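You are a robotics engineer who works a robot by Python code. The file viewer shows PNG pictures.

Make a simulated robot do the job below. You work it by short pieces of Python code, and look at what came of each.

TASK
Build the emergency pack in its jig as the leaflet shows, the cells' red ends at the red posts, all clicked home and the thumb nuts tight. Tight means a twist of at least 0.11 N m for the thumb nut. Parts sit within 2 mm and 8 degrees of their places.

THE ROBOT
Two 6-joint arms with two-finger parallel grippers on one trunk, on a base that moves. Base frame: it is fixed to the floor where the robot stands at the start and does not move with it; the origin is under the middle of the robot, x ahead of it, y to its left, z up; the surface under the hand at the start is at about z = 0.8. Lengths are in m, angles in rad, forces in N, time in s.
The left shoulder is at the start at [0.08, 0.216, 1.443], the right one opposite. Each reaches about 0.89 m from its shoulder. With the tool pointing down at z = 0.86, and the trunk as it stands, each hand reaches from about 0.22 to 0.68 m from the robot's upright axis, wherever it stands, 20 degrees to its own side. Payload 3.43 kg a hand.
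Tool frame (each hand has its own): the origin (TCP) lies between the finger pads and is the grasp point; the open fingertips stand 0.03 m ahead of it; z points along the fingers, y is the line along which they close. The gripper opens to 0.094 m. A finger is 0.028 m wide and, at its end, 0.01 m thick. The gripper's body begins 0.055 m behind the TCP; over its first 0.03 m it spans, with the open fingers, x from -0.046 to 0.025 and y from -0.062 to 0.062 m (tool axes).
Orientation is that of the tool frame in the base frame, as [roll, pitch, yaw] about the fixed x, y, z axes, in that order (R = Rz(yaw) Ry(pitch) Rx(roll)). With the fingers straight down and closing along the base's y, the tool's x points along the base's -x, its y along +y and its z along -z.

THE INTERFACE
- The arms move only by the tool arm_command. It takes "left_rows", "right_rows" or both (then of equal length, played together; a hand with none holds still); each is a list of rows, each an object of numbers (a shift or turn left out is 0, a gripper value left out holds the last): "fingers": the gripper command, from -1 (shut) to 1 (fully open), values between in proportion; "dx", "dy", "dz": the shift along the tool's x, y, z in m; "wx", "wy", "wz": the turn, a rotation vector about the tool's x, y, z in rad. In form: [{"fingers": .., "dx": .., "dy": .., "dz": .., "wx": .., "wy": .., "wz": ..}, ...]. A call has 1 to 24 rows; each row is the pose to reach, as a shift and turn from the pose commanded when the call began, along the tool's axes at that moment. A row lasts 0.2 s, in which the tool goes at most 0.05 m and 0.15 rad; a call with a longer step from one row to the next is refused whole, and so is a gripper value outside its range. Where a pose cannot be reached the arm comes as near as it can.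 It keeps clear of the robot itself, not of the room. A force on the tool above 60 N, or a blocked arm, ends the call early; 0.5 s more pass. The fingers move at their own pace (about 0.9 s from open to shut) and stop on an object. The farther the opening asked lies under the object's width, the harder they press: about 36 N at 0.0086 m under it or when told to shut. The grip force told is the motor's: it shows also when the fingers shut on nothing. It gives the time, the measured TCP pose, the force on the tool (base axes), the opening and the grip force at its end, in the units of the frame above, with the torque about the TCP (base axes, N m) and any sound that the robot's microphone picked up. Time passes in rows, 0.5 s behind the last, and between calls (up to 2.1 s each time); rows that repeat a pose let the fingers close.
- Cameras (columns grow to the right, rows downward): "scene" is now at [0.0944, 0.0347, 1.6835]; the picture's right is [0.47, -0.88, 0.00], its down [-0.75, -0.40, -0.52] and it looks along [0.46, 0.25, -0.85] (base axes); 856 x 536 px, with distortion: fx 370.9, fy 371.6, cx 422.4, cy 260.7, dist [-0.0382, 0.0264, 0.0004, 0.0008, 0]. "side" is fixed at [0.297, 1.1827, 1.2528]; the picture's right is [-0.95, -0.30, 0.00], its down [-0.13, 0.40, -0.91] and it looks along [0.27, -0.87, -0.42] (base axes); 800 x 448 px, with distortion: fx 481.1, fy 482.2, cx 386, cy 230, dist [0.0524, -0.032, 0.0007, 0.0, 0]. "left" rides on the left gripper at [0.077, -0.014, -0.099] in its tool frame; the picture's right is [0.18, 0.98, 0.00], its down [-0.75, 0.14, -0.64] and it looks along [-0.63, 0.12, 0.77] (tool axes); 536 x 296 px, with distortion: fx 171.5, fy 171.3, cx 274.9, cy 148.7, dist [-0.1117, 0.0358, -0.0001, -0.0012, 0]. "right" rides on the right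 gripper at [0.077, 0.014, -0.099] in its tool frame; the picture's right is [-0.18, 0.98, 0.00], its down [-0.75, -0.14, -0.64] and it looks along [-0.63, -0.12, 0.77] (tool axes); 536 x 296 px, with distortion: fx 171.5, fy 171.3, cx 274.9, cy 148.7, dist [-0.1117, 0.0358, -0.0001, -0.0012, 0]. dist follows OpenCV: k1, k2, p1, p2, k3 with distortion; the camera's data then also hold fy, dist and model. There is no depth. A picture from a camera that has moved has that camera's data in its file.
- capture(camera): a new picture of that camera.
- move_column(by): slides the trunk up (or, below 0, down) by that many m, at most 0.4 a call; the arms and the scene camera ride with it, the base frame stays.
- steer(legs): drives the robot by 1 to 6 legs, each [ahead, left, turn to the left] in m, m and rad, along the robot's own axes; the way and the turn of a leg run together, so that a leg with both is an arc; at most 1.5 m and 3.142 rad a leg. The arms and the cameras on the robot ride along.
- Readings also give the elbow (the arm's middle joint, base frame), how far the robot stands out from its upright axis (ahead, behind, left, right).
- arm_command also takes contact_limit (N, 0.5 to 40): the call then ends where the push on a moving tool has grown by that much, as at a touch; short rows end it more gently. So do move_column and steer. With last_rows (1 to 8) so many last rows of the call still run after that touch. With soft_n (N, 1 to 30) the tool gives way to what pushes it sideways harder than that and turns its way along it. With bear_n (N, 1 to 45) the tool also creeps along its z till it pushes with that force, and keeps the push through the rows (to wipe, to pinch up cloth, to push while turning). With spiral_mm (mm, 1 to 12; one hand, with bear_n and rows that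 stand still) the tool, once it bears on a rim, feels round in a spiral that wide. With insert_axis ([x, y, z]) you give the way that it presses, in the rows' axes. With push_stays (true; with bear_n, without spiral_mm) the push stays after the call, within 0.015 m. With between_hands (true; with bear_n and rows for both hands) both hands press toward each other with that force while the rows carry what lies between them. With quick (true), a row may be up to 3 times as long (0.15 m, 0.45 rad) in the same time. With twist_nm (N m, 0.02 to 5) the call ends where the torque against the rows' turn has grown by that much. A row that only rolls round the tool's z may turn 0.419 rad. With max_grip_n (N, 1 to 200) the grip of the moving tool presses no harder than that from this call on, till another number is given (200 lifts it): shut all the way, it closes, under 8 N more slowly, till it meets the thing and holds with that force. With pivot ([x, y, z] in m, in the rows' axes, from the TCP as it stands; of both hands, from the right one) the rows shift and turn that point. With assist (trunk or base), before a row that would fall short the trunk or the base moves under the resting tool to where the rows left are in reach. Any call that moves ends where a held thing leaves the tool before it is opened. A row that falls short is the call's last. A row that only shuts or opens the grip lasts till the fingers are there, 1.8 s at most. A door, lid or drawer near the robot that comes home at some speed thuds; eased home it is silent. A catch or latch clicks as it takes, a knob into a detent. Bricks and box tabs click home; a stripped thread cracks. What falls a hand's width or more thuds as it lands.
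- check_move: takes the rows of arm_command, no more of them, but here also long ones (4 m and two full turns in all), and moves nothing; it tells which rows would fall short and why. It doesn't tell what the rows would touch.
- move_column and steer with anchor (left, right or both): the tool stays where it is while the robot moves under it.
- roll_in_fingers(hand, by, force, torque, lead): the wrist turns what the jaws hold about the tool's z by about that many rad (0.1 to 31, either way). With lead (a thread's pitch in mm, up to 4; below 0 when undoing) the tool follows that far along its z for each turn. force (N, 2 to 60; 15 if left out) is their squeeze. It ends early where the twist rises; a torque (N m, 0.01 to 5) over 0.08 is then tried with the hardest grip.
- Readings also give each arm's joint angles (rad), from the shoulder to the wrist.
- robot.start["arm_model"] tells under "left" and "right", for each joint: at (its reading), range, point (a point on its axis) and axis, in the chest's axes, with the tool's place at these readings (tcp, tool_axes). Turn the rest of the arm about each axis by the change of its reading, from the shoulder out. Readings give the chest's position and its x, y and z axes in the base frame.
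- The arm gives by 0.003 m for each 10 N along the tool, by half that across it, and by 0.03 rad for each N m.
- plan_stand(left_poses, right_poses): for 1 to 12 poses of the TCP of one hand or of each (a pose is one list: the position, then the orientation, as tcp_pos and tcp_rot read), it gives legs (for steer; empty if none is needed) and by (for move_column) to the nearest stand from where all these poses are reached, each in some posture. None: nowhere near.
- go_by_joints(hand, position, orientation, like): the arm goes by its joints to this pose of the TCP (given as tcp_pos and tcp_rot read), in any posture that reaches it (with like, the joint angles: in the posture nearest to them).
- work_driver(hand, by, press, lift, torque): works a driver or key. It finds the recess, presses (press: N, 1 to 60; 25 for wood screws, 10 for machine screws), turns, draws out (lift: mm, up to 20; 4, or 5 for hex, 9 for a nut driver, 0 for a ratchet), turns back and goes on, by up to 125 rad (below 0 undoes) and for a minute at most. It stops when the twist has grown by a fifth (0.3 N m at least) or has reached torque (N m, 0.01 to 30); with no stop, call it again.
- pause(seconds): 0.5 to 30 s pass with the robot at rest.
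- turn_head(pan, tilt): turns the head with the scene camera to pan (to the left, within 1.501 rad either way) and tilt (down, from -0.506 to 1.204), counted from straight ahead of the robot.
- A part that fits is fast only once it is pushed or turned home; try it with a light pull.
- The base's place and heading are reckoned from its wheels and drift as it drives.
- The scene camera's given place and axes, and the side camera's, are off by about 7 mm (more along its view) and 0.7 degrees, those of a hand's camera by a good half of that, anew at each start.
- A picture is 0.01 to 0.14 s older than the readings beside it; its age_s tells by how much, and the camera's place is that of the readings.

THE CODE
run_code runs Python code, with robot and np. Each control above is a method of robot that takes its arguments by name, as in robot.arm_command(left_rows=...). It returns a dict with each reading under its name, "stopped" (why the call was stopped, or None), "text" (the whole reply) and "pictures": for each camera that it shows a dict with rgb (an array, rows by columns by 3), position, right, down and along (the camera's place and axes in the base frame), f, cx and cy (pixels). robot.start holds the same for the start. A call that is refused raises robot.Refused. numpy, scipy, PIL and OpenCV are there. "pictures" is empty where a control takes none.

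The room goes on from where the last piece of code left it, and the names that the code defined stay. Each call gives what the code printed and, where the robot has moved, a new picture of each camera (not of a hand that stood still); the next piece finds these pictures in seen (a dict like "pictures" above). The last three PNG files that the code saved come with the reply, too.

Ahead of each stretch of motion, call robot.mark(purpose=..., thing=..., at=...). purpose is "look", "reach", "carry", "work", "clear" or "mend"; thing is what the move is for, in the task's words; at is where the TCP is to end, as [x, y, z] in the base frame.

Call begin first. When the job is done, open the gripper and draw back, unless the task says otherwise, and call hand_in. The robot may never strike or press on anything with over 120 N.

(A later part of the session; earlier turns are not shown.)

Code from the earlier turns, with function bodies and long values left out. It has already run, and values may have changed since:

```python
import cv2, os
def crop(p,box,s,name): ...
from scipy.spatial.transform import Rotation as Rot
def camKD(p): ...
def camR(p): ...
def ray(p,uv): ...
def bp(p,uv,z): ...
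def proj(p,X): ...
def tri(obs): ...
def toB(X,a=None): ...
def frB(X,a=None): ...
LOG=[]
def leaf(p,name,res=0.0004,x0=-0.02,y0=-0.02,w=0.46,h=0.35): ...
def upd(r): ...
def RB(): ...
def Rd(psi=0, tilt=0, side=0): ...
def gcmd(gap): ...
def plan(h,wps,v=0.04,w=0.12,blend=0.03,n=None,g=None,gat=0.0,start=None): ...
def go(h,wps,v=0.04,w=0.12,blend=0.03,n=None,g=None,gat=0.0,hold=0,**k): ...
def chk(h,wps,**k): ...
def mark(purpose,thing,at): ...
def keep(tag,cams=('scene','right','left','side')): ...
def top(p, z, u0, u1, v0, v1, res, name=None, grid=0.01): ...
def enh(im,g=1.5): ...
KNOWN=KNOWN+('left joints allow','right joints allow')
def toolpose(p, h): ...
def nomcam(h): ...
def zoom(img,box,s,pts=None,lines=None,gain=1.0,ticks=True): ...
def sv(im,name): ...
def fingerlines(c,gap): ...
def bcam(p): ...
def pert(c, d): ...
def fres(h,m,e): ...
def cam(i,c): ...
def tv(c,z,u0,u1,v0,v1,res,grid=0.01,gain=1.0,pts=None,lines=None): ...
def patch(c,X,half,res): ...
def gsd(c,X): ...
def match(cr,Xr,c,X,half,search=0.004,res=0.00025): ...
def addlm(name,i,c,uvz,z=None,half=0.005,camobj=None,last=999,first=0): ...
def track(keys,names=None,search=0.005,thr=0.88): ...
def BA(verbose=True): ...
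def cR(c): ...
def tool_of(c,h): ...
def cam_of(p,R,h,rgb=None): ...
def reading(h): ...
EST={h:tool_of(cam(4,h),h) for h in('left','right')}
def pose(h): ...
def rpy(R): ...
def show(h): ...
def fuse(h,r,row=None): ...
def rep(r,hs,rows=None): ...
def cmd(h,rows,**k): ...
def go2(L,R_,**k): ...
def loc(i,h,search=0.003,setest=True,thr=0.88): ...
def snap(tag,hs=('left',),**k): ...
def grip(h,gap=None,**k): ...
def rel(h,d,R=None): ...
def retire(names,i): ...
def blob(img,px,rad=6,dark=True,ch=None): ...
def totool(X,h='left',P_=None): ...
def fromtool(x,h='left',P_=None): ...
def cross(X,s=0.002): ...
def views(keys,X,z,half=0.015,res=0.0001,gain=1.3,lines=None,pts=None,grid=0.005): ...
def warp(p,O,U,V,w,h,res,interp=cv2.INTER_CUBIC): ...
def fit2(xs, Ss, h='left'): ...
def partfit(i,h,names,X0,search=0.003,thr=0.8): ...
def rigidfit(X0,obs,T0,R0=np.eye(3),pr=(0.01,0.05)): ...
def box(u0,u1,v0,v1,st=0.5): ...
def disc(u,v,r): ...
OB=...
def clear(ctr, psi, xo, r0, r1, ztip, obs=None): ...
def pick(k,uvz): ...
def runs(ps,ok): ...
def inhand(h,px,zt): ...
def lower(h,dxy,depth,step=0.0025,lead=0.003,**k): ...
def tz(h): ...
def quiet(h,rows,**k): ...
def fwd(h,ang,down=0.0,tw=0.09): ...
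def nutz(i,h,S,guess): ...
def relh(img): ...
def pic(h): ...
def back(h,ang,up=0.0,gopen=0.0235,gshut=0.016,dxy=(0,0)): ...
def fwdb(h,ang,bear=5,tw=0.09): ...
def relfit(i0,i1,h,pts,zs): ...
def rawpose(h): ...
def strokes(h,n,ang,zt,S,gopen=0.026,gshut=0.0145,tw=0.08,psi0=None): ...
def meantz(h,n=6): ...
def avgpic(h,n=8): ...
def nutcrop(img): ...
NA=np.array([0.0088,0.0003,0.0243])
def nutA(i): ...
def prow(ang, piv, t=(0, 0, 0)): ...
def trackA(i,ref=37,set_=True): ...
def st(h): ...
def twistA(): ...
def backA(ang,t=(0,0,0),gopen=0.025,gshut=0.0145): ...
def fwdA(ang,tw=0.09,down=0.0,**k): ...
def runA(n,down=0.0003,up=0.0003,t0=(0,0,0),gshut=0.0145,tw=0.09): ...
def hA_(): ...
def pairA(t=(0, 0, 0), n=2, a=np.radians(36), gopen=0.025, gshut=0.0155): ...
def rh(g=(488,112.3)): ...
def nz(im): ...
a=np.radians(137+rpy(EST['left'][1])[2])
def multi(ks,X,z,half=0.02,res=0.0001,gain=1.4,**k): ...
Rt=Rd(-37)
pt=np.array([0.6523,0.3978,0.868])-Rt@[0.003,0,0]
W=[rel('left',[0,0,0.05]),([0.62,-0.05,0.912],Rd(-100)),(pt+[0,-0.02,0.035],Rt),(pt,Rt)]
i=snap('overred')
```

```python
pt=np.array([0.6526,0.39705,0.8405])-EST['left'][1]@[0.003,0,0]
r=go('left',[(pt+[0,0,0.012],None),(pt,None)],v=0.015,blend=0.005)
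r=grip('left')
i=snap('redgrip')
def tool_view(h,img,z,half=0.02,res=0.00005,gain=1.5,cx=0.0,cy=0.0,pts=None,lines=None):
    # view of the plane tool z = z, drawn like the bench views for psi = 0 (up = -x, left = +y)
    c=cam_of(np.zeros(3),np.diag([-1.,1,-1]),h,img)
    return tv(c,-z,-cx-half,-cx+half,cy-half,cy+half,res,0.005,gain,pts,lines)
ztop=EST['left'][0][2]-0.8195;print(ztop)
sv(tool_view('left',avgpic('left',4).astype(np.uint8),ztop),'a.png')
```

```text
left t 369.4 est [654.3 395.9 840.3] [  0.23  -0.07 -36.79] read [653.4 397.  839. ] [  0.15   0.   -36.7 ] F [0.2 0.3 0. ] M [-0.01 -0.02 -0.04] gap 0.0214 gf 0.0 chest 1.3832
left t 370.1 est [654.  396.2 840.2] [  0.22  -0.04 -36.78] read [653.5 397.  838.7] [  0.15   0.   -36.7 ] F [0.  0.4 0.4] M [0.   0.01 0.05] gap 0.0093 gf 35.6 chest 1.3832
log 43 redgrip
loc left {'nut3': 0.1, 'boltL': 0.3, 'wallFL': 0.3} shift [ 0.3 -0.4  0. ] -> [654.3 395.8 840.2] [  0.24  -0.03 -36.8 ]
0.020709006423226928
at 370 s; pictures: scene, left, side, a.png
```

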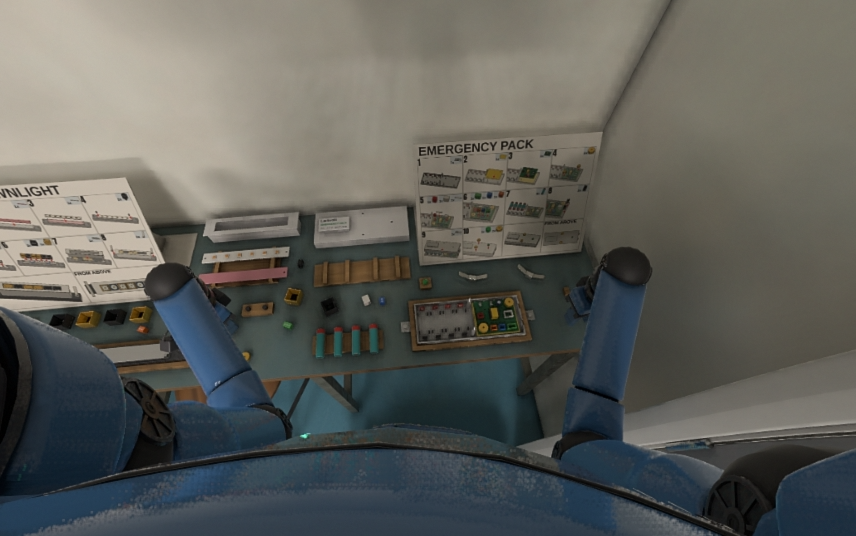

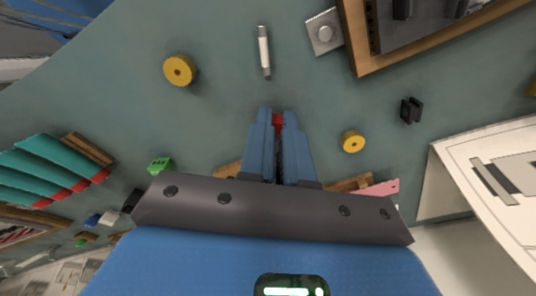

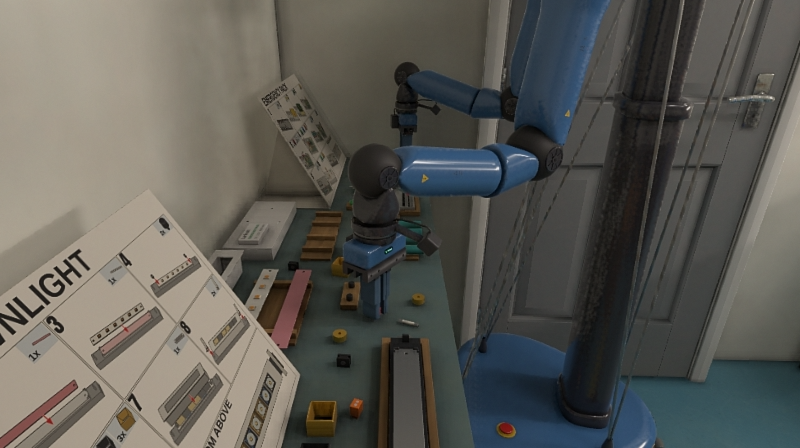

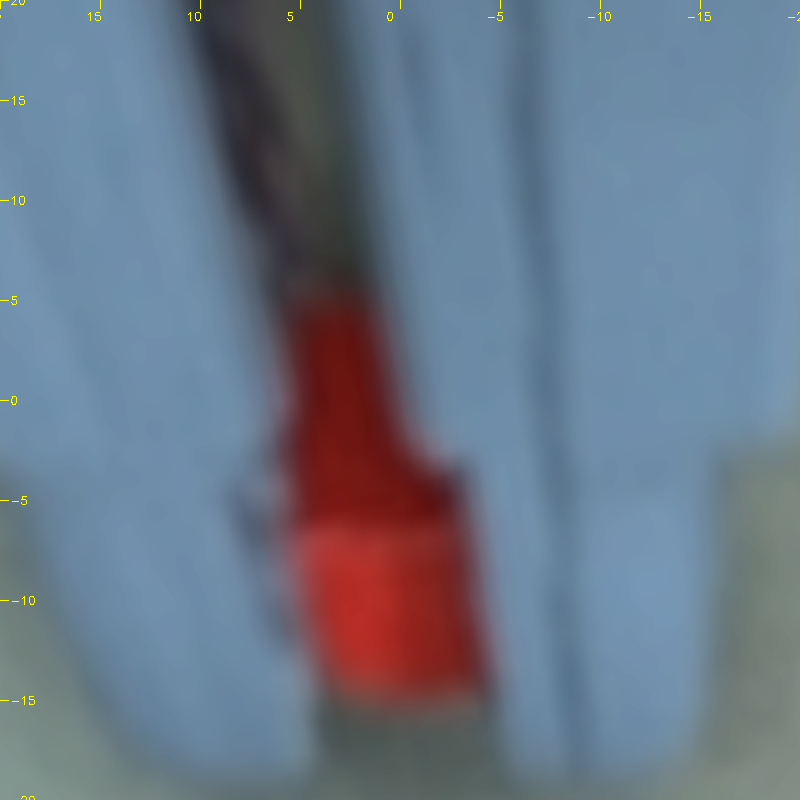

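```python
import inspect
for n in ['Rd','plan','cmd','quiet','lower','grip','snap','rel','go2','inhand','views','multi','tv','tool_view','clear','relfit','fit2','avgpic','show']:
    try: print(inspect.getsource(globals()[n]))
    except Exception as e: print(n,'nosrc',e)
print(OB)
from PIL import Image
Image.fromarray(seen['scene']['rgb']).save('a.png')
Image.fromarray(seen['side']['rgb']).save('b.png')
Image.fromarray(pic('left')).resize((1072,592)).save('c.png')
```

```text
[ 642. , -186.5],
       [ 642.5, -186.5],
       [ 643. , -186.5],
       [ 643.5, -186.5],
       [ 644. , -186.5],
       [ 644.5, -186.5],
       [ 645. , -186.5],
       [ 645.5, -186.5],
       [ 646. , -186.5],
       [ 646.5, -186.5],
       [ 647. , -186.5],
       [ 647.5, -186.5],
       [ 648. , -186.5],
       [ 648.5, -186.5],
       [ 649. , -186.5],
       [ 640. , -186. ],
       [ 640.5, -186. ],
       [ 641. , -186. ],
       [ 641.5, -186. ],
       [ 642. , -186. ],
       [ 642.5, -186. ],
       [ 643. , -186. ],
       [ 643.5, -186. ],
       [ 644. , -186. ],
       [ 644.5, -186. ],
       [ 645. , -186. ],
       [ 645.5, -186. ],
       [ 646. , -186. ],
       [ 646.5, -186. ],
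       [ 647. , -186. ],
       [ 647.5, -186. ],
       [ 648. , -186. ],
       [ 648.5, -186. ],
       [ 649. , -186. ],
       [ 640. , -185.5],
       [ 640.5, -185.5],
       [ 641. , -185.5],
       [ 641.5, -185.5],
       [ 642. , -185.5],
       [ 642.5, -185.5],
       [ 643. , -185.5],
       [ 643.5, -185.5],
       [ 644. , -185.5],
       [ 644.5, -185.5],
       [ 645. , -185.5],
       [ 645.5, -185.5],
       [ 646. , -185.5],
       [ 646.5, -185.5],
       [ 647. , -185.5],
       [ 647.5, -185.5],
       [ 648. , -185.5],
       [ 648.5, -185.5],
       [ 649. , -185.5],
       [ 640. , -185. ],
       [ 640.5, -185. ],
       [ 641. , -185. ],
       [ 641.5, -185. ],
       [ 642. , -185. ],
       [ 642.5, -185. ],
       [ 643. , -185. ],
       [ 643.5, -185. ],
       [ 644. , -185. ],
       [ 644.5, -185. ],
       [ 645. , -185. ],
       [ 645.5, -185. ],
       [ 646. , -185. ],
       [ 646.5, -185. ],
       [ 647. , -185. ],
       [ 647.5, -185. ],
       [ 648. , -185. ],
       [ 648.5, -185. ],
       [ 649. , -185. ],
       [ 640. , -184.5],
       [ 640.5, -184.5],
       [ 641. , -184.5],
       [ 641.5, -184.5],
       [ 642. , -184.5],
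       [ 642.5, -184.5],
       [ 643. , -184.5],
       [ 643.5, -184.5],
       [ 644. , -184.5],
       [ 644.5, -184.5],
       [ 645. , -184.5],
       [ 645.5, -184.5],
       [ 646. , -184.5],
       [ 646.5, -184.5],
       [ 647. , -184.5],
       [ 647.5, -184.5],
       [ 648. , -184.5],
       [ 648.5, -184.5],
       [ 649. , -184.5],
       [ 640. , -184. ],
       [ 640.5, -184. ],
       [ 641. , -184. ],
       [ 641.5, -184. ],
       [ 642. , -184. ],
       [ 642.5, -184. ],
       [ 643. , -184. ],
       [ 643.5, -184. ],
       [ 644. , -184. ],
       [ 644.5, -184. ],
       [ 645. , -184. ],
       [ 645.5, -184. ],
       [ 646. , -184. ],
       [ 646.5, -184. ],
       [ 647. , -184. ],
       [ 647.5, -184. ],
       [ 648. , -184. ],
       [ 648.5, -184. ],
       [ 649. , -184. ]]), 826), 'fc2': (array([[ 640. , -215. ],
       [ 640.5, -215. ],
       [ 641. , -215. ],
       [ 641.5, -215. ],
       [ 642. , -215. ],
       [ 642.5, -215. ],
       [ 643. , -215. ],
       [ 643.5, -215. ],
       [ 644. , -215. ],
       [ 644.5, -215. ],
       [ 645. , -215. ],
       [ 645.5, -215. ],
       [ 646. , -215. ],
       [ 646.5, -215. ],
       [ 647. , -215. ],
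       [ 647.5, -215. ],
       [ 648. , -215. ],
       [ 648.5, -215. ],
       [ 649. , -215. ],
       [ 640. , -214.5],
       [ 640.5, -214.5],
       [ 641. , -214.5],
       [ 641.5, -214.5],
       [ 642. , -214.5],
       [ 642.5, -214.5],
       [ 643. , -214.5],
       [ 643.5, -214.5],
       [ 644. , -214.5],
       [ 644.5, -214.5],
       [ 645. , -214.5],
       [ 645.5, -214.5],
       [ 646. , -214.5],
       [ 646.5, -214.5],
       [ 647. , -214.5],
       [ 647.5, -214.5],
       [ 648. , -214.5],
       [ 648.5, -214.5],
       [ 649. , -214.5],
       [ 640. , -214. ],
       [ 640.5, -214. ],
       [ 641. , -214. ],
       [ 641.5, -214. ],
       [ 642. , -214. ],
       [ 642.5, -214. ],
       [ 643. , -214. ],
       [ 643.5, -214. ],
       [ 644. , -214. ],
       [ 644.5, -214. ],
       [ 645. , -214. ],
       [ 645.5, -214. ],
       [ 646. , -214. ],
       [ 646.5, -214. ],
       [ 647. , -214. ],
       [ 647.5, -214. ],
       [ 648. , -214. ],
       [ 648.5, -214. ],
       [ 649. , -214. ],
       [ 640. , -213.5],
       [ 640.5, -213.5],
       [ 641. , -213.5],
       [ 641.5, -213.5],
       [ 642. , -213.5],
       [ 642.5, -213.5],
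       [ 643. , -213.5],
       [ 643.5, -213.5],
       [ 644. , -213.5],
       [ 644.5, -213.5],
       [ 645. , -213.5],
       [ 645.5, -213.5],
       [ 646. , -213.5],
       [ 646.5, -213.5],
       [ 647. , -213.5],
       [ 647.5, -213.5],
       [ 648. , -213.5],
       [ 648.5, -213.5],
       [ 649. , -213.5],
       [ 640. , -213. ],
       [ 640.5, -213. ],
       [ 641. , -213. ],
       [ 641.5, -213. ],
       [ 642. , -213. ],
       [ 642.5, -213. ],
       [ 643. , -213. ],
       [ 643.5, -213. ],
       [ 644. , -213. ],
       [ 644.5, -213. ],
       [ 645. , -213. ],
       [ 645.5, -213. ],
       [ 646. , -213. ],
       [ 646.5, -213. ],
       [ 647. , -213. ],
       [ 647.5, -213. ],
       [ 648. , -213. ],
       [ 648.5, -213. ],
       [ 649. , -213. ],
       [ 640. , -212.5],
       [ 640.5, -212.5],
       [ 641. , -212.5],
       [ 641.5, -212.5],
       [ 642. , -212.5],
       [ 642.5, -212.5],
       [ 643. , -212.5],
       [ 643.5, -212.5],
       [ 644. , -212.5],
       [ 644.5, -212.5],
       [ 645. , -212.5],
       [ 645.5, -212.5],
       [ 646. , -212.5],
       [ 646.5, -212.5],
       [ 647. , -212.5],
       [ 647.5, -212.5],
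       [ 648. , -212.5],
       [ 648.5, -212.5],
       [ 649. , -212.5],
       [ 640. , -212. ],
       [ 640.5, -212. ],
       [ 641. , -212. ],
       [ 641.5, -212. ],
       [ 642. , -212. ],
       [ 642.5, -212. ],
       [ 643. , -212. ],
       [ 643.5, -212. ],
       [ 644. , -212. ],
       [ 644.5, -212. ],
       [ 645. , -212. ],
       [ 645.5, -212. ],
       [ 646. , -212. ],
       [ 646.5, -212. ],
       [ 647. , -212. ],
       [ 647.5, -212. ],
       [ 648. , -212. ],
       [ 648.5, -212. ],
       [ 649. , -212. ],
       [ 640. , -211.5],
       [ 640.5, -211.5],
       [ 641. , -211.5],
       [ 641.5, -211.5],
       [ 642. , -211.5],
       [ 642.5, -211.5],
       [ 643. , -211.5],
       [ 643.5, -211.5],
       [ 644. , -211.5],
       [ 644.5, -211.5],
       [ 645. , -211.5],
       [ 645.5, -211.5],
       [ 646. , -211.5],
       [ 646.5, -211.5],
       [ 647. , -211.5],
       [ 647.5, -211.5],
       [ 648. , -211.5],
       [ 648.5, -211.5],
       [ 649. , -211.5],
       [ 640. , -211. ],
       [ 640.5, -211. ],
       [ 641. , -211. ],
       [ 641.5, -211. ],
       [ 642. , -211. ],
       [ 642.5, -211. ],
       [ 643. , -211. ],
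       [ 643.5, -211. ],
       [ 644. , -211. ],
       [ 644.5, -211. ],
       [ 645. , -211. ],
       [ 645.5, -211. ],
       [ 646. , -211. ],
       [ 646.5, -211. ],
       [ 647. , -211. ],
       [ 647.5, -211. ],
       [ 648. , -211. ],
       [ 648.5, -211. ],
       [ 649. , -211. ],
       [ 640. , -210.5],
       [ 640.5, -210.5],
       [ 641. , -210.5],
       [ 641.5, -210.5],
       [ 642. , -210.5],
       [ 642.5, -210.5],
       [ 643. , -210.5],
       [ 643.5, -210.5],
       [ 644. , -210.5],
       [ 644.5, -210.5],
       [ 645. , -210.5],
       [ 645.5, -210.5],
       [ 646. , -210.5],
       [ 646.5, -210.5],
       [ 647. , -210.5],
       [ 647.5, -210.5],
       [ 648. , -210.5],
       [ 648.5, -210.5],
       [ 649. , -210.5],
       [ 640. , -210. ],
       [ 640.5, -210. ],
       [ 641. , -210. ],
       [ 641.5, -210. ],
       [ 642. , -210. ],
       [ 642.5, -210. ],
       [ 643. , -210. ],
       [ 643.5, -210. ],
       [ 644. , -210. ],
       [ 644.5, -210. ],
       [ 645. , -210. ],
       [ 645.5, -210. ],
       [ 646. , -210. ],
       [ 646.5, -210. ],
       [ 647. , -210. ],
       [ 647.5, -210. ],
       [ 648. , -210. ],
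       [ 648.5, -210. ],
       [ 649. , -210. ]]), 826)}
at 370 s; pictures: a.png, b.png, c.png
```

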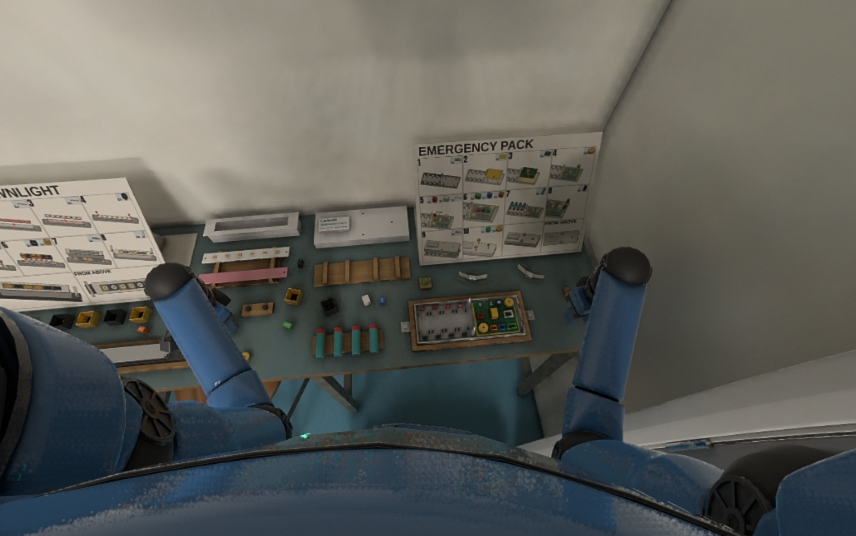

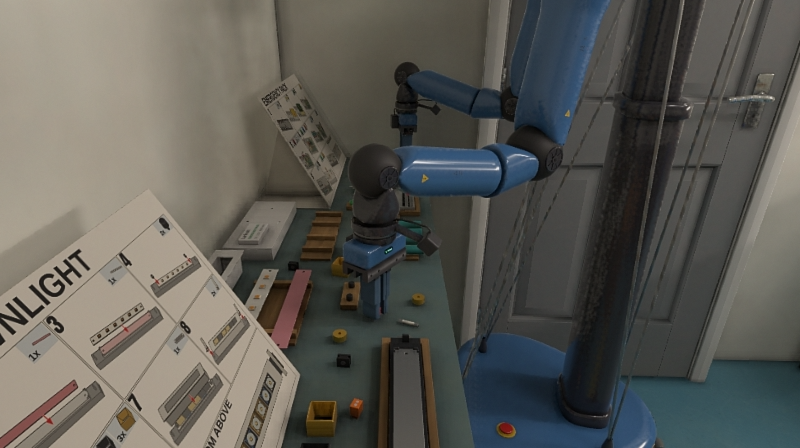

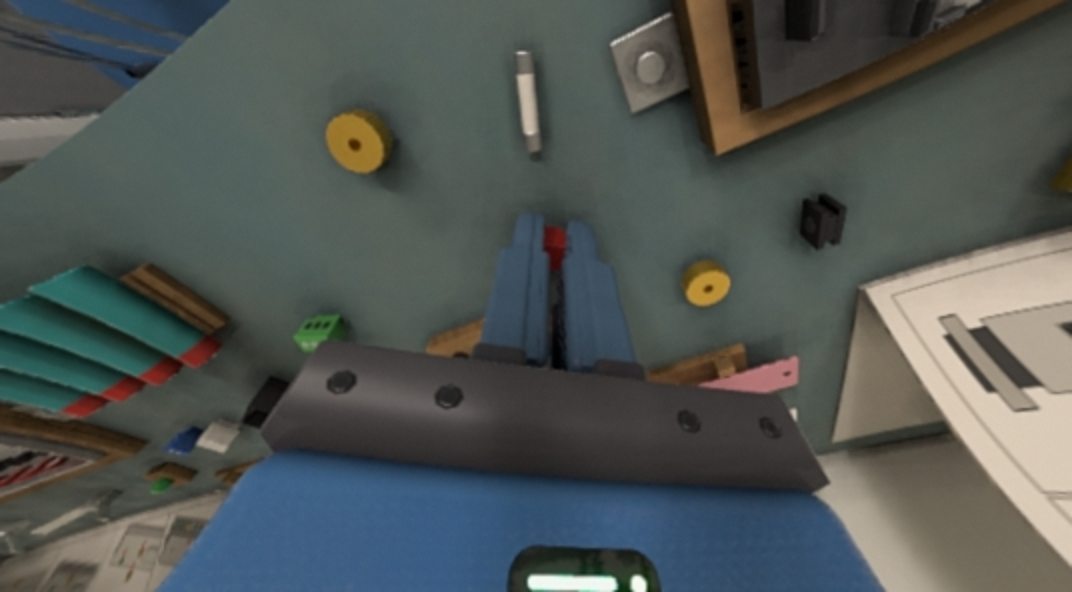

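```python
print({k:(v[0].min(0),v[0].max(0),v[1]) for k,v in OB.items()})
```

```text
{'tab': (array([ 594.5, -167.6]), array([ 638.25, -166.2 ]), 834), 'postN': (array([ 579.013 , -161.9968]), array([ 587.    , -154.0032]), 851), 'postF': (array([ 647.013 , -162.4968]), array([ 655.    , -154.5032]), 851), 'trf': (array([ 609., -224.]), array([ 631., -202.]), 832.5), 'cap': (array([ 641.2143, -233.2964]), array([ 650.    , -224.5036]), 829.2), 'oS': (array([ 580.5, -213.7]), array([ 594. , -198.7]), 822.9), 'rS': (array([ 613., -189.]), array([ 626., -175.]), 822.9), 'wS': (array([ 608.5, -257. ]), array([ 625.5, -236.5]), 822.9), 'fc1': (array([ 640., -189.]), array([ 649., -184.]), 826), 'fc2': (array([ 640., -215.]), array([ 649., -210.]), 826)}
at 370 s; pictures: none, as the robot has not moved
```

```python
for i in range(34,len(LOG)): print(i,LOG[i].get('tag'),[ (k) for k in LOG[i]['pics']], (LOG[i]['est']['left'][0]*1000).round(1) if 'est' in LOG[i] else None)
print(KNOWN)
ks=[(37,'left'),(38,'left'),(39,'left'),(39,'right')]
sv(np.vstack([views(ks,[0.6205,-0.182],0.8228,half=0.016,res=0.0001),views(ks,[0.618,-0.247],0.8228,half=0.016,res=0.0001)]),'a.png')
im=avgpic('left',10).astype(np.uint8)
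sv(np.hstack([zoom(im,(250,95,305,150),10,gain=1.5),cv2.resize(tool_view('left',im,0.0207,half=0.015),(550,550))]),'b.png')
```

```text
34 nutBtight1 ['scene', 'right', 'left', 'side'] [590.  304.9 870.2]
35 nutBtight2 ['scene', 'right', 'left', 'side'] [590.  304.9 870.2]
36 nutApick ['scene', 'right', 'left', 'side'] [598.9 304.6 837. ]
37 nutAover ['scene', 'right', 'left', 'side'] [ 585.7 -191.   871.5]
38 nutAtouch ['scene', 'right', 'left', 'side'] [ 586.4 -188.7  862.9]
39 nutAbear ['scene', 'right', 'left', 'side'] [ 586.8 -189.9  857.3]
40 nutAs2 ['scene', 'right', 'left', 'side'] [ 583.6 -186.9  855.4]
41 nutAs45 ['scene', 'right', 'left', 'side'] [ 588.6 -190.5  854.9]
42 overred ['scene', 'right', 'left', 'side'] [654.5 394.7 867.3]
43 redgrip ['scene', 'right', 'left', 'side'] [654.3 395.8 840.2]
('t:', 'left_', 'right_', 'trunk travel', 'robot x', 'stands out', 'chest', 'head pan', 'left joints allow', 'right joints allow')
at 370 s; pictures: a.png, b.png
```

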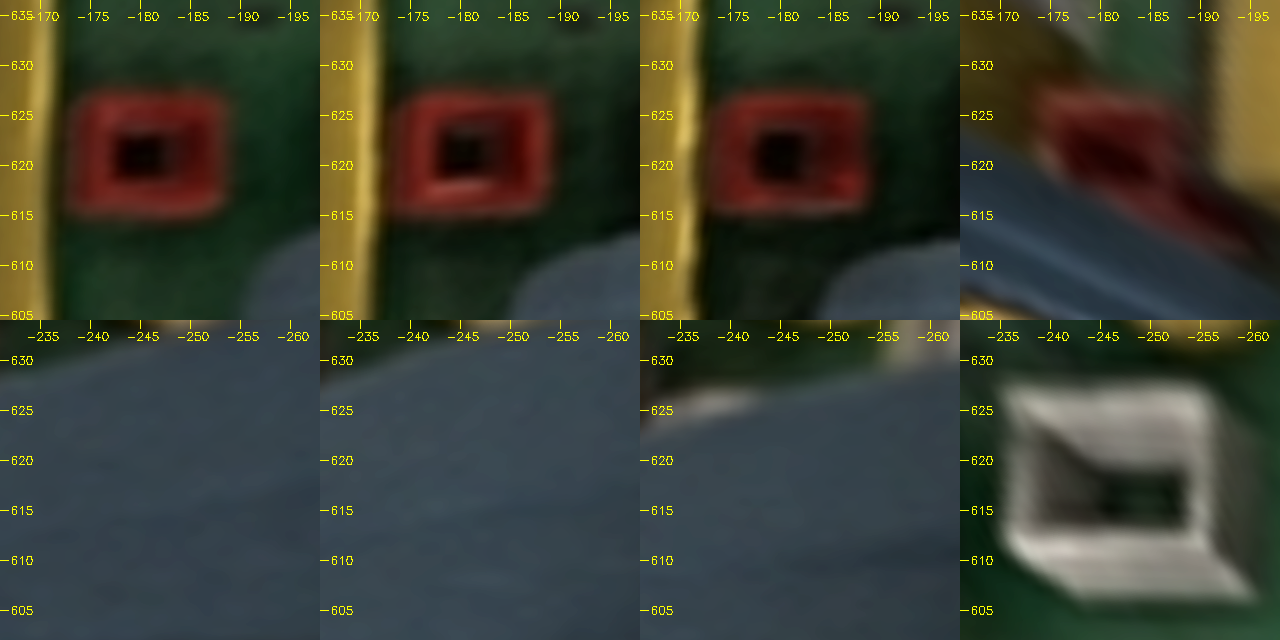

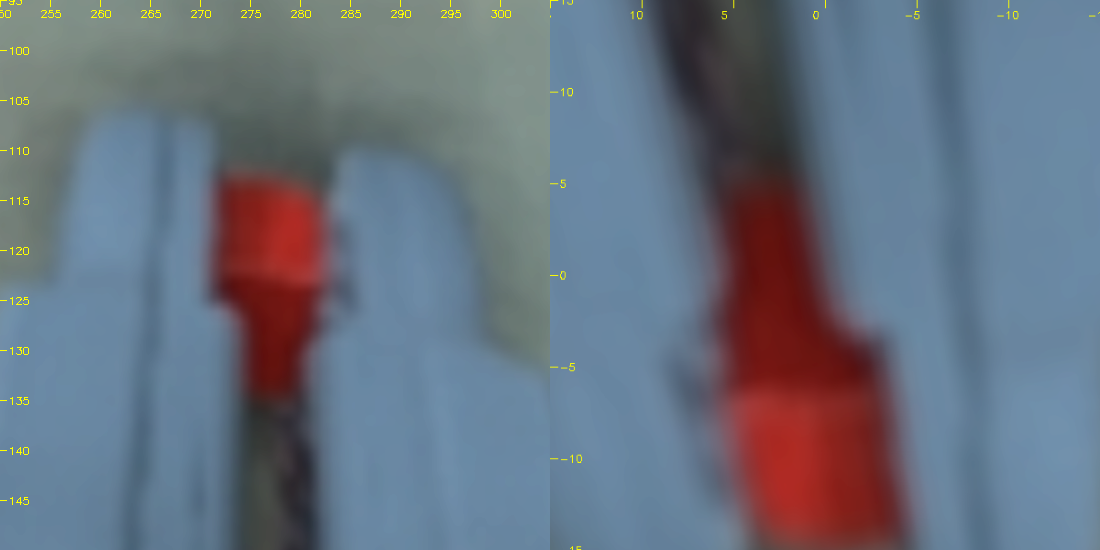

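```python
imf=avgpic('left',16)
for x in (274,276,278): print(x,[ (y,imf[y,x].round().astype(int).tolist()) for y in list(range(110,116))+list(range(120,126))+list(range(132,138))])
for px,zs in [((277,112.6),(0.0375,0.0385,0.0395)),((277,122.8),(0.0195,0.0207,0.022,0.024)),((277,134.8),(0.0195,0.0207,0.022,0.024))]:
    for z in zs: print(px,z,(inhand('left',px,z)*1000).round(2))
c=cam(42,'left')
sv(np.hstack([tv(c,z,0.635,0.675,0.378,0.418,0.0001,0.005,1.4) for z in (0.8017,0.8195)]),'a.png')
```

```text
274 [(110, [52, 59, 57]), (111, [56, 57, 56]), (112, [65, 54, 52]), (113, [72, 40, 38]), (114, [76, 27, 24]), (115, [81, 22, 19]), (120, [83, 23, 20]), (121, [86, 26, 23]), (122, [83, 25, 23]), (123, [70, 15, 13]), (124, [64, 13, 12]), (125, [62, 17, 17]), (132, [58, 47, 54]), (133, [57, 48, 55]), (134, [51, 48, 54]), (135, [46, 49, 54]), (136, [43, 50, 55]), (137, [41, 50, 55])]
276 [(110, [51, 57, 56]), (111, [53, 55, 54]), (112, [62, 52, 50]), (113, [72, 39, 37]), (114, [81, 27, 24]), (115, [89, 23, 19]), (120, [97, 24, 20]), (121, [98, 27, 23]), (122, [93, 27, 24]), (123, [81, 19, 16]), (124, [74, 15, 12]), (125, [71, 14, 11]), (132, [60, 14, 12]), (133, [57, 15, 13]), (134, [51, 19, 18]), (135, [41, 25, 24]), (136, [32, 28, 27]), (137, [32, 33, 32])]
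278 [(110, [52, 59, 57]), (111, [52, 56, 54]), (112, [58, 51, 50]), (113, [71, 45, 42]), (114, [87, 36, 33]), (115, [101, 31, 26]), (120, [114, 29, 25]), (121, [113, 31, 27]), (122, [106, 30, 27]), (123, [91, 23, 20]), (124, [79, 16, 13]), (125, [76, 15, 13]), (132, [63, 13, 11]), (133, [60, 14, 12]), (134, [54, 19, 18]), (135, [47, 28, 29]), (136, [41, 34, 36]), (137, [34, 32, 34])]
(277, 112.6) 0.0375 [ 6.73  1.28 37.5 ]
(277, 112.6) 0.0385 [ 6.22  1.38 38.5 ]
(277, 112.6) 0.0395 [ 5.71  1.49 39.5 ]
(277, 122.8) 0.0195 [ 7.13  1.1  19.5 ]
(277, 122.8) 0.0207 [ 6.42  1.24 20.7 ]
(277, 122.8) 0.022 [ 5.66  1.4  22.  ]
(277, 122.8) 0.024 [ 4.49  1.64 24.  ]
(277, 134.8) 0.0195 [-4.22  3.31 19.5 ]
(277, 134.8) 0.0207 [-5.04  3.48 20.7 ]
(277, 134.8) 0.022 [-5.93  3.66 22.  ]
(277, 134.8) 0.024 [-7.29  3.94 24.  ]
at 370 s; pictures: a.png
```

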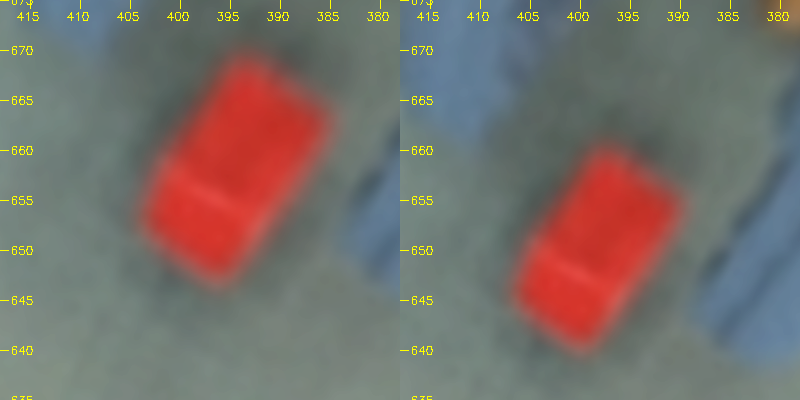

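```python
p,R=EST['left']
mark('reach','red plug',p+R@np.array([-0.0032,0,0]))
r=grip('left',0.0155)
r=cmd('left',[dict(dx=-0.0022),dict(dx=-0.0032),dict(dx=-0.0032)])
im=avgpic('left',10).astype(np.uint8)
sv(np.hstack([zoom(im,(250,95,305,150),10,gain=1.5),cv2.resize(tool_view('left',im,0.0207,half=0.015),(550,550))]),'b.png')
```

```text
left t 370.9 est [654.1 396.1 840.2] [  0.22  -0.01 -36.78] read [653.8 396.9 839.1] [  0.15   0.   -36.7 ] F [ 0.2 -1.4  0.5] M [0.02 0.04 0.02] gap 0.0153 gf 0.1 chest 1.3832
left t 372.0 est [656.5 394.1 840.3] [  0.2   -0.   -36.77] read [656.3 394.9 841.2] [  0.15   0.   -36.7 ] F [0.4 0.1 1.2] M [0.02 0.06 0.  ] gap 0.0153 gf 0.1 chest 1.3832
at 372 s; pictures: scene, left, side, b.png
```

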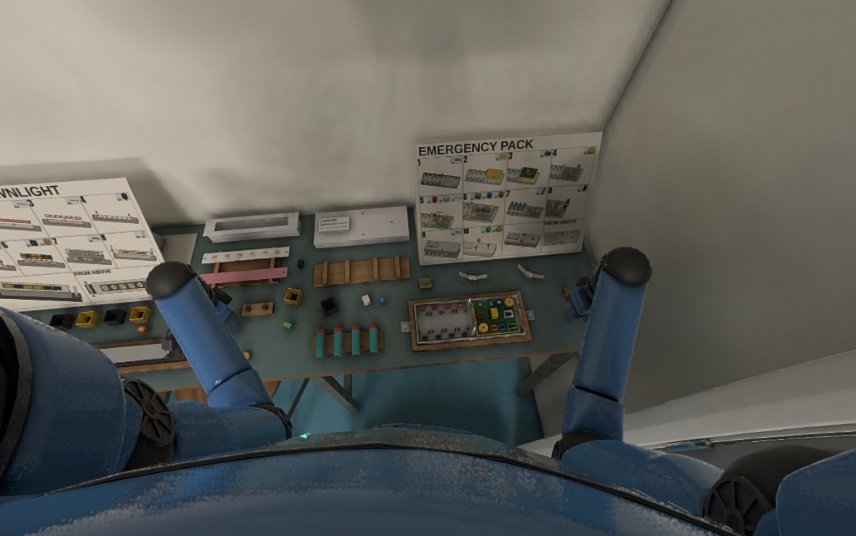

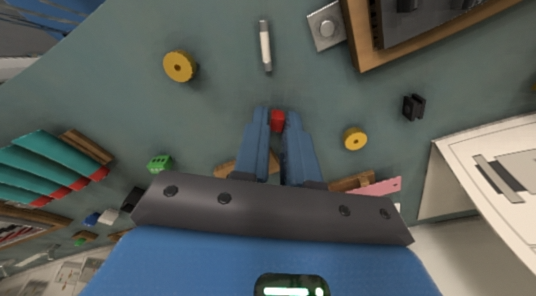

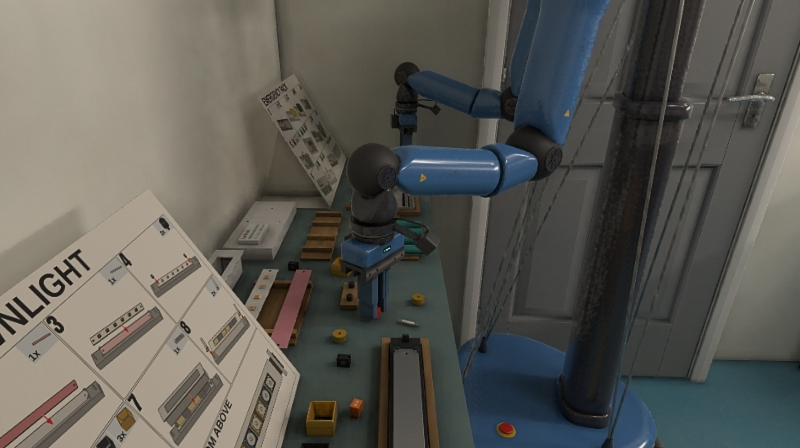

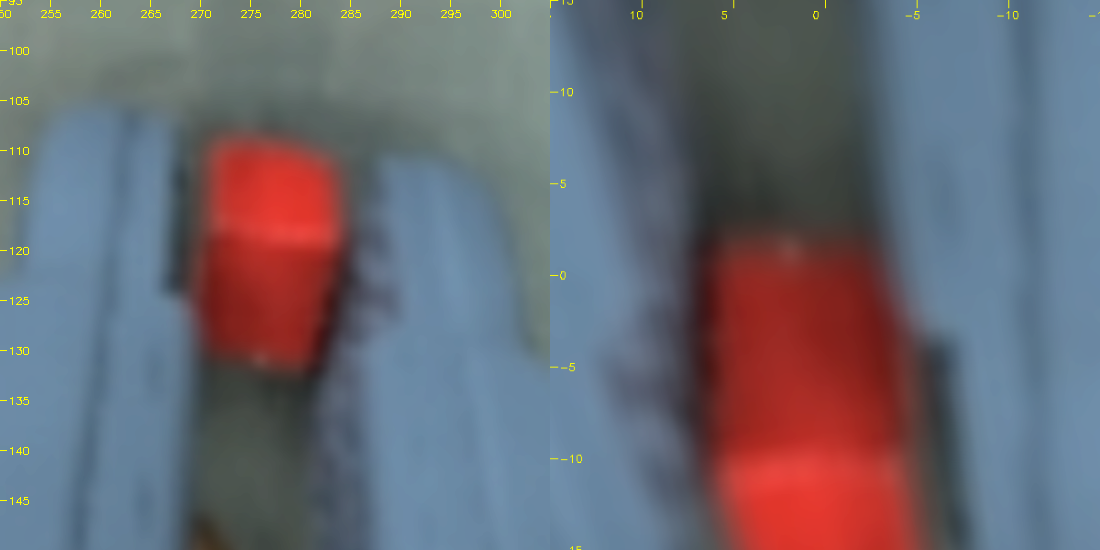

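```python
r=grip('left')
im0=avgpic('left',8)
Rt=Rd(-90.45)
tgt=np.array([0.6212,-0.1812,0])-Rt@np.array([0.0041,0,0]);tgt[2]=0.867
mark('carry','red plug',[tgt[0],tgt[1],0.855])
p=EST['left'][0]
wps=[(p+[0,0,0.03],None),(np.array([0.65,0.33,0.897]),Rd(-42)),(np.array([tgt[0],tgt[1]+0.012,0.897]),Rt),(tgt+[0,0,0.012],Rt),(tgt,Rt)]
r=go('left',wps,v=0.045,blend=0.02,hold=1)
i=snap('redhover');print(i);show('left')
im=avgpic('left',10).astype(np.uint8)
sv(np.hstack([zoom(im,(250,85,305,140),10,gain=1.5),zoom(im0.astype(np.uint8),(250,85,305,140),10,gain=1.5)]),'b.png')
sv(np.vstack([views([(i,'left'),(39,'left'),(i,'right')],[0.6205,-0.182],0.8228,half=0.02,res=0.0001)]),'a.png')
```

```text
left t 372.7 est [656.5 394.1 840.4] [  0.19   0.01 -36.77] read [656.5 394.8 840.9] [  0.15   0.   -36.7 ] F [ 0.4 -0.1 -0.6] M [ 0.02 -0.02  0.03] gap 0.0091 gf 36.0 chest 1.3832
left t 376.8 est [ 620.7 -184.3  868.2] [ -0.22  -0.4  -90.53] read [ 620.9 -183.2  867.7] [ -0.21  -0.46 -90.56] F [-0.2 -0.6  0.3] M [-0.05  0.01 -0.04] gap 0.0091 gf 35.9 chest 1.3832
log 44 redhover
loc left {'st1': 0.1, 'st2': 0.3} shift [-0.9 -0.4 -0.4] -> [ 619.8 -184.7  867.8] [ -0.26  -0.39 -90.59]
44
left t 376.8 est [ 619.8 -184.7  867.8] [ -0.26  -0.39 -90.59] read [ 620.9 -183.2  867.7] [ -0.21  -0.46 -90.56] F [-0.2 -0.6  0.3] M [-0.05  0.01 -0.04] gap 0.0091 gf 35.9 chest 1.3832
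at 377 s; pictures: scene, left, side, b.png, a.png
```

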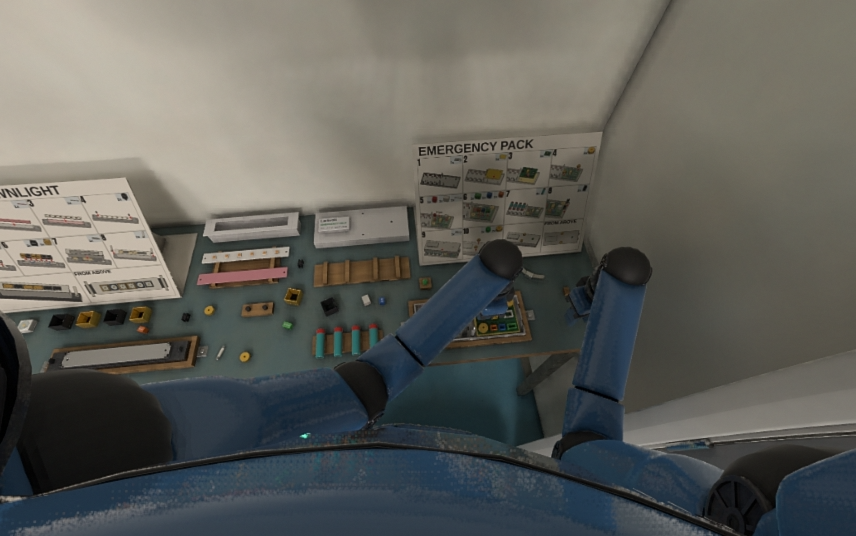

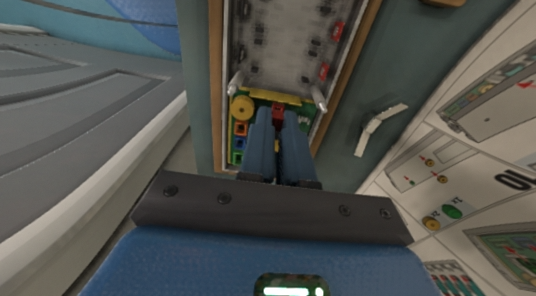

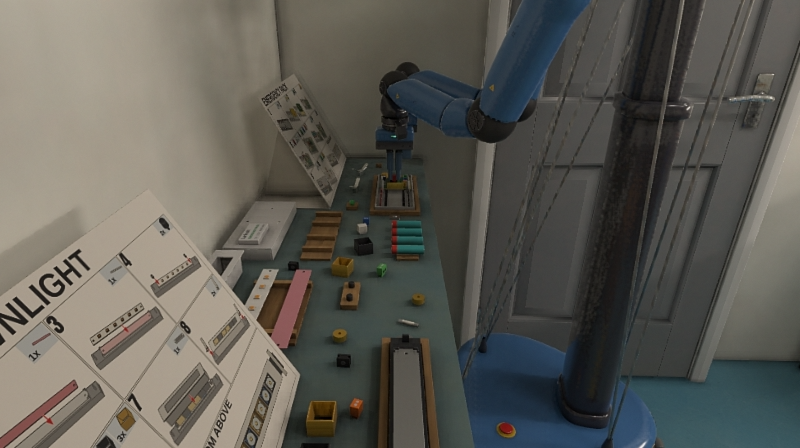

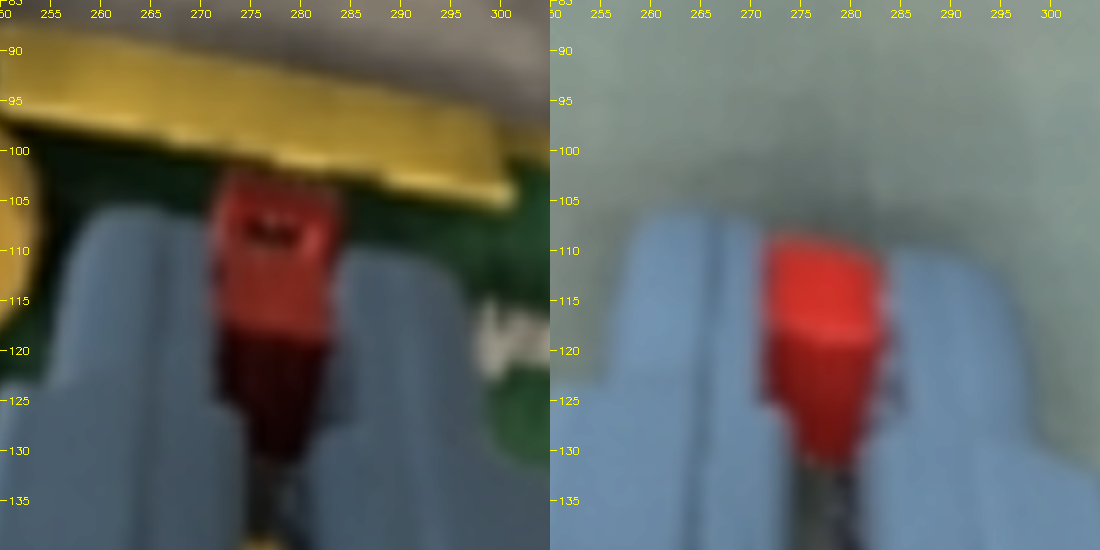

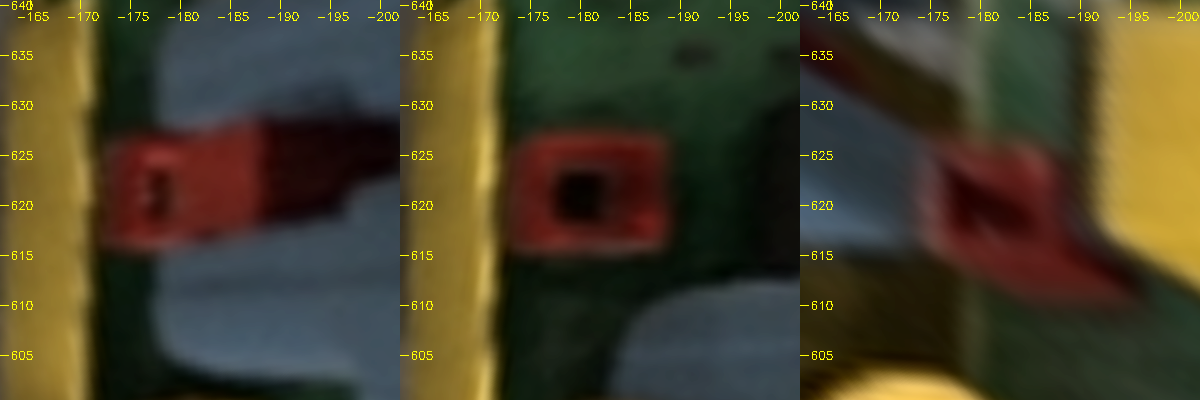

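```python
def box(ctr,du,dv,z,psi=-0.45):
    Rz=Rot.from_euler('z',psi,degrees=True).as_matrix()
    return [np.array([ctr[0],ctr[1],z])+Rz@np.array([a*du/2,b*dv/2,0]) for a,b in[(1,1),(1,-1),(-1,-1),(-1,1),(1,1)]]
cr=dict(cam(44,'right'));imr=avgpic('right',12).astype(np.uint8)
q=proj(cr,[0.6205,-0.181,0.826]);print(q)
bx=(int(q[0])-30,int(q[1])-25,int(q[0])+30,int(q[1])+25)
pc=fromtool([0.0041,0.0012,0.0385]);print(pc*1000)
L=[[proj(cr,x) for x in box([0.6205,-0.181],0.0123,0.0145,0.8228)],[proj(cr,x) for x in box(pc-[0.0007,0,0],0.0103,0.0122,pc[2])]]
sv(np.hstack([zoom(imr,bx,10,gain=1.6),zoom(imr,bx,10,lines=L,gain=1.6)]),'a.png')
sv(cv2.resize(imr,None,fx=2,fy=2),'b.png')
```

```text
[462.4363 136.5915]
[ 620.8869 -180.9119  829.24  ]
at 377 s; pictures: a.png, b.png
```

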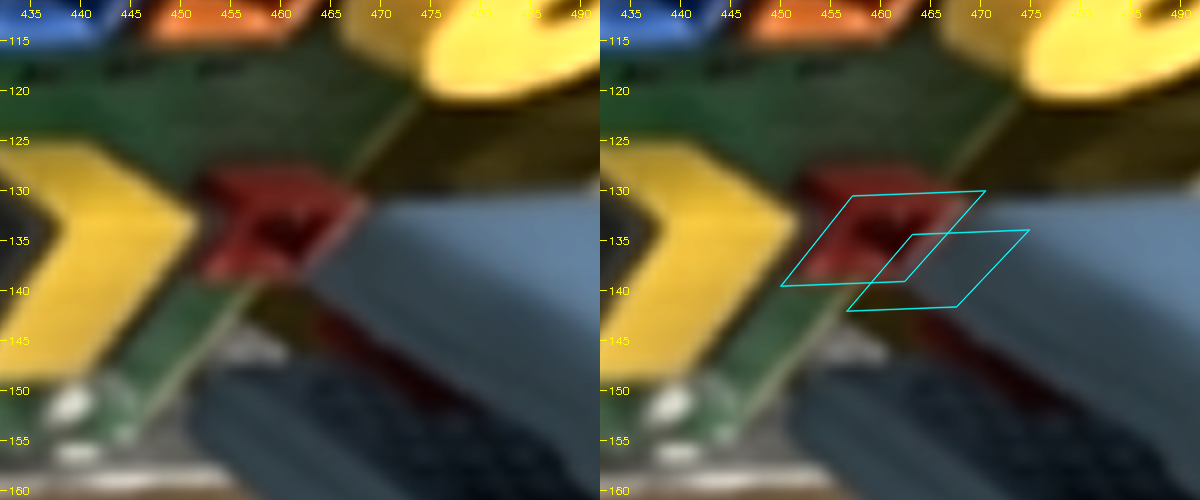

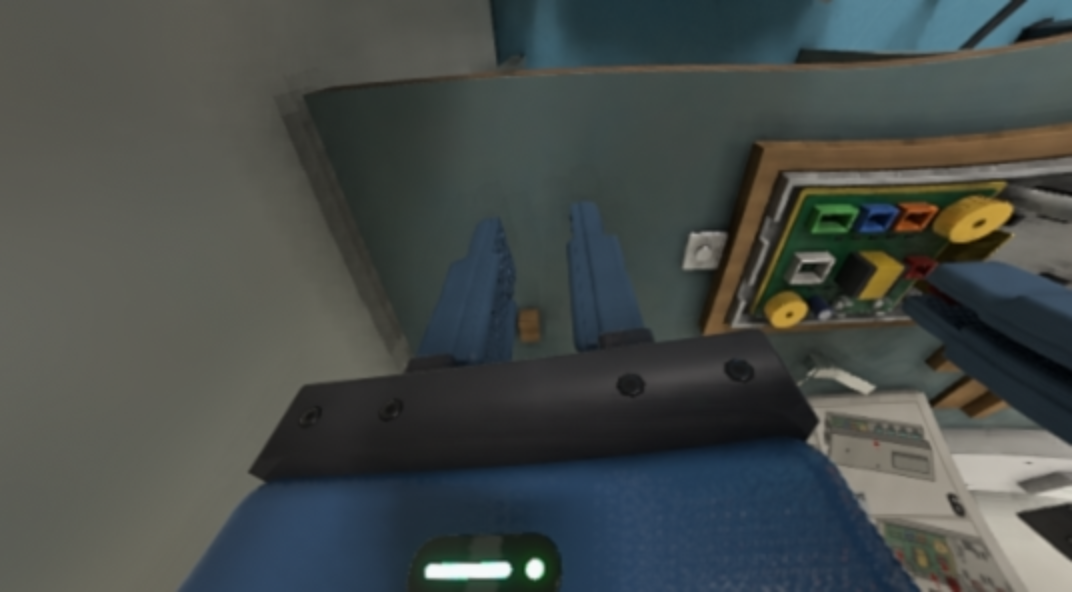

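```python
p=EST['left'][0]
mark('work','red plug',p+[0,0,-0.0125])
r=lower('left',(0.0002,-0.0002),0.0135,step=0.002,contact_limit=6)
print(r['stopped'])
i=snap('redtouch')
im=avgpic('left',8).astype(np.uint8);imr=avgpic('right',8).astype(np.uint8)
sv(np.hstack([zoom(im,(250,85,305,140),10,gain=1.5),zoom(imr,(432,108,487,163),10,gain=1.6)]),'b.png')
```

```text
>> None ['heard: snap']
left t 378.6 est [ 620.6 -185.1  857.2] [ -0.2   -0.46 -90.55] read [ 622.3 -185.7  857.4] [ -0.15  -0.57 -90.56] F [ 0.5 -2.4  3. ] M [-0.02 -0.03  0.  ] gap 0.0091 gf 36.1 chest 1.3832
None
log 45 redtouch
loc left {'st1': 0.3, 'st2': 0.3} shift [ 0.2 -0.6  0.1] -> [ 620.7 -185.6  857.3] [ -0.18  -0.47 -90.59]
at 379 s; pictures: scene, left, side, b.png
```

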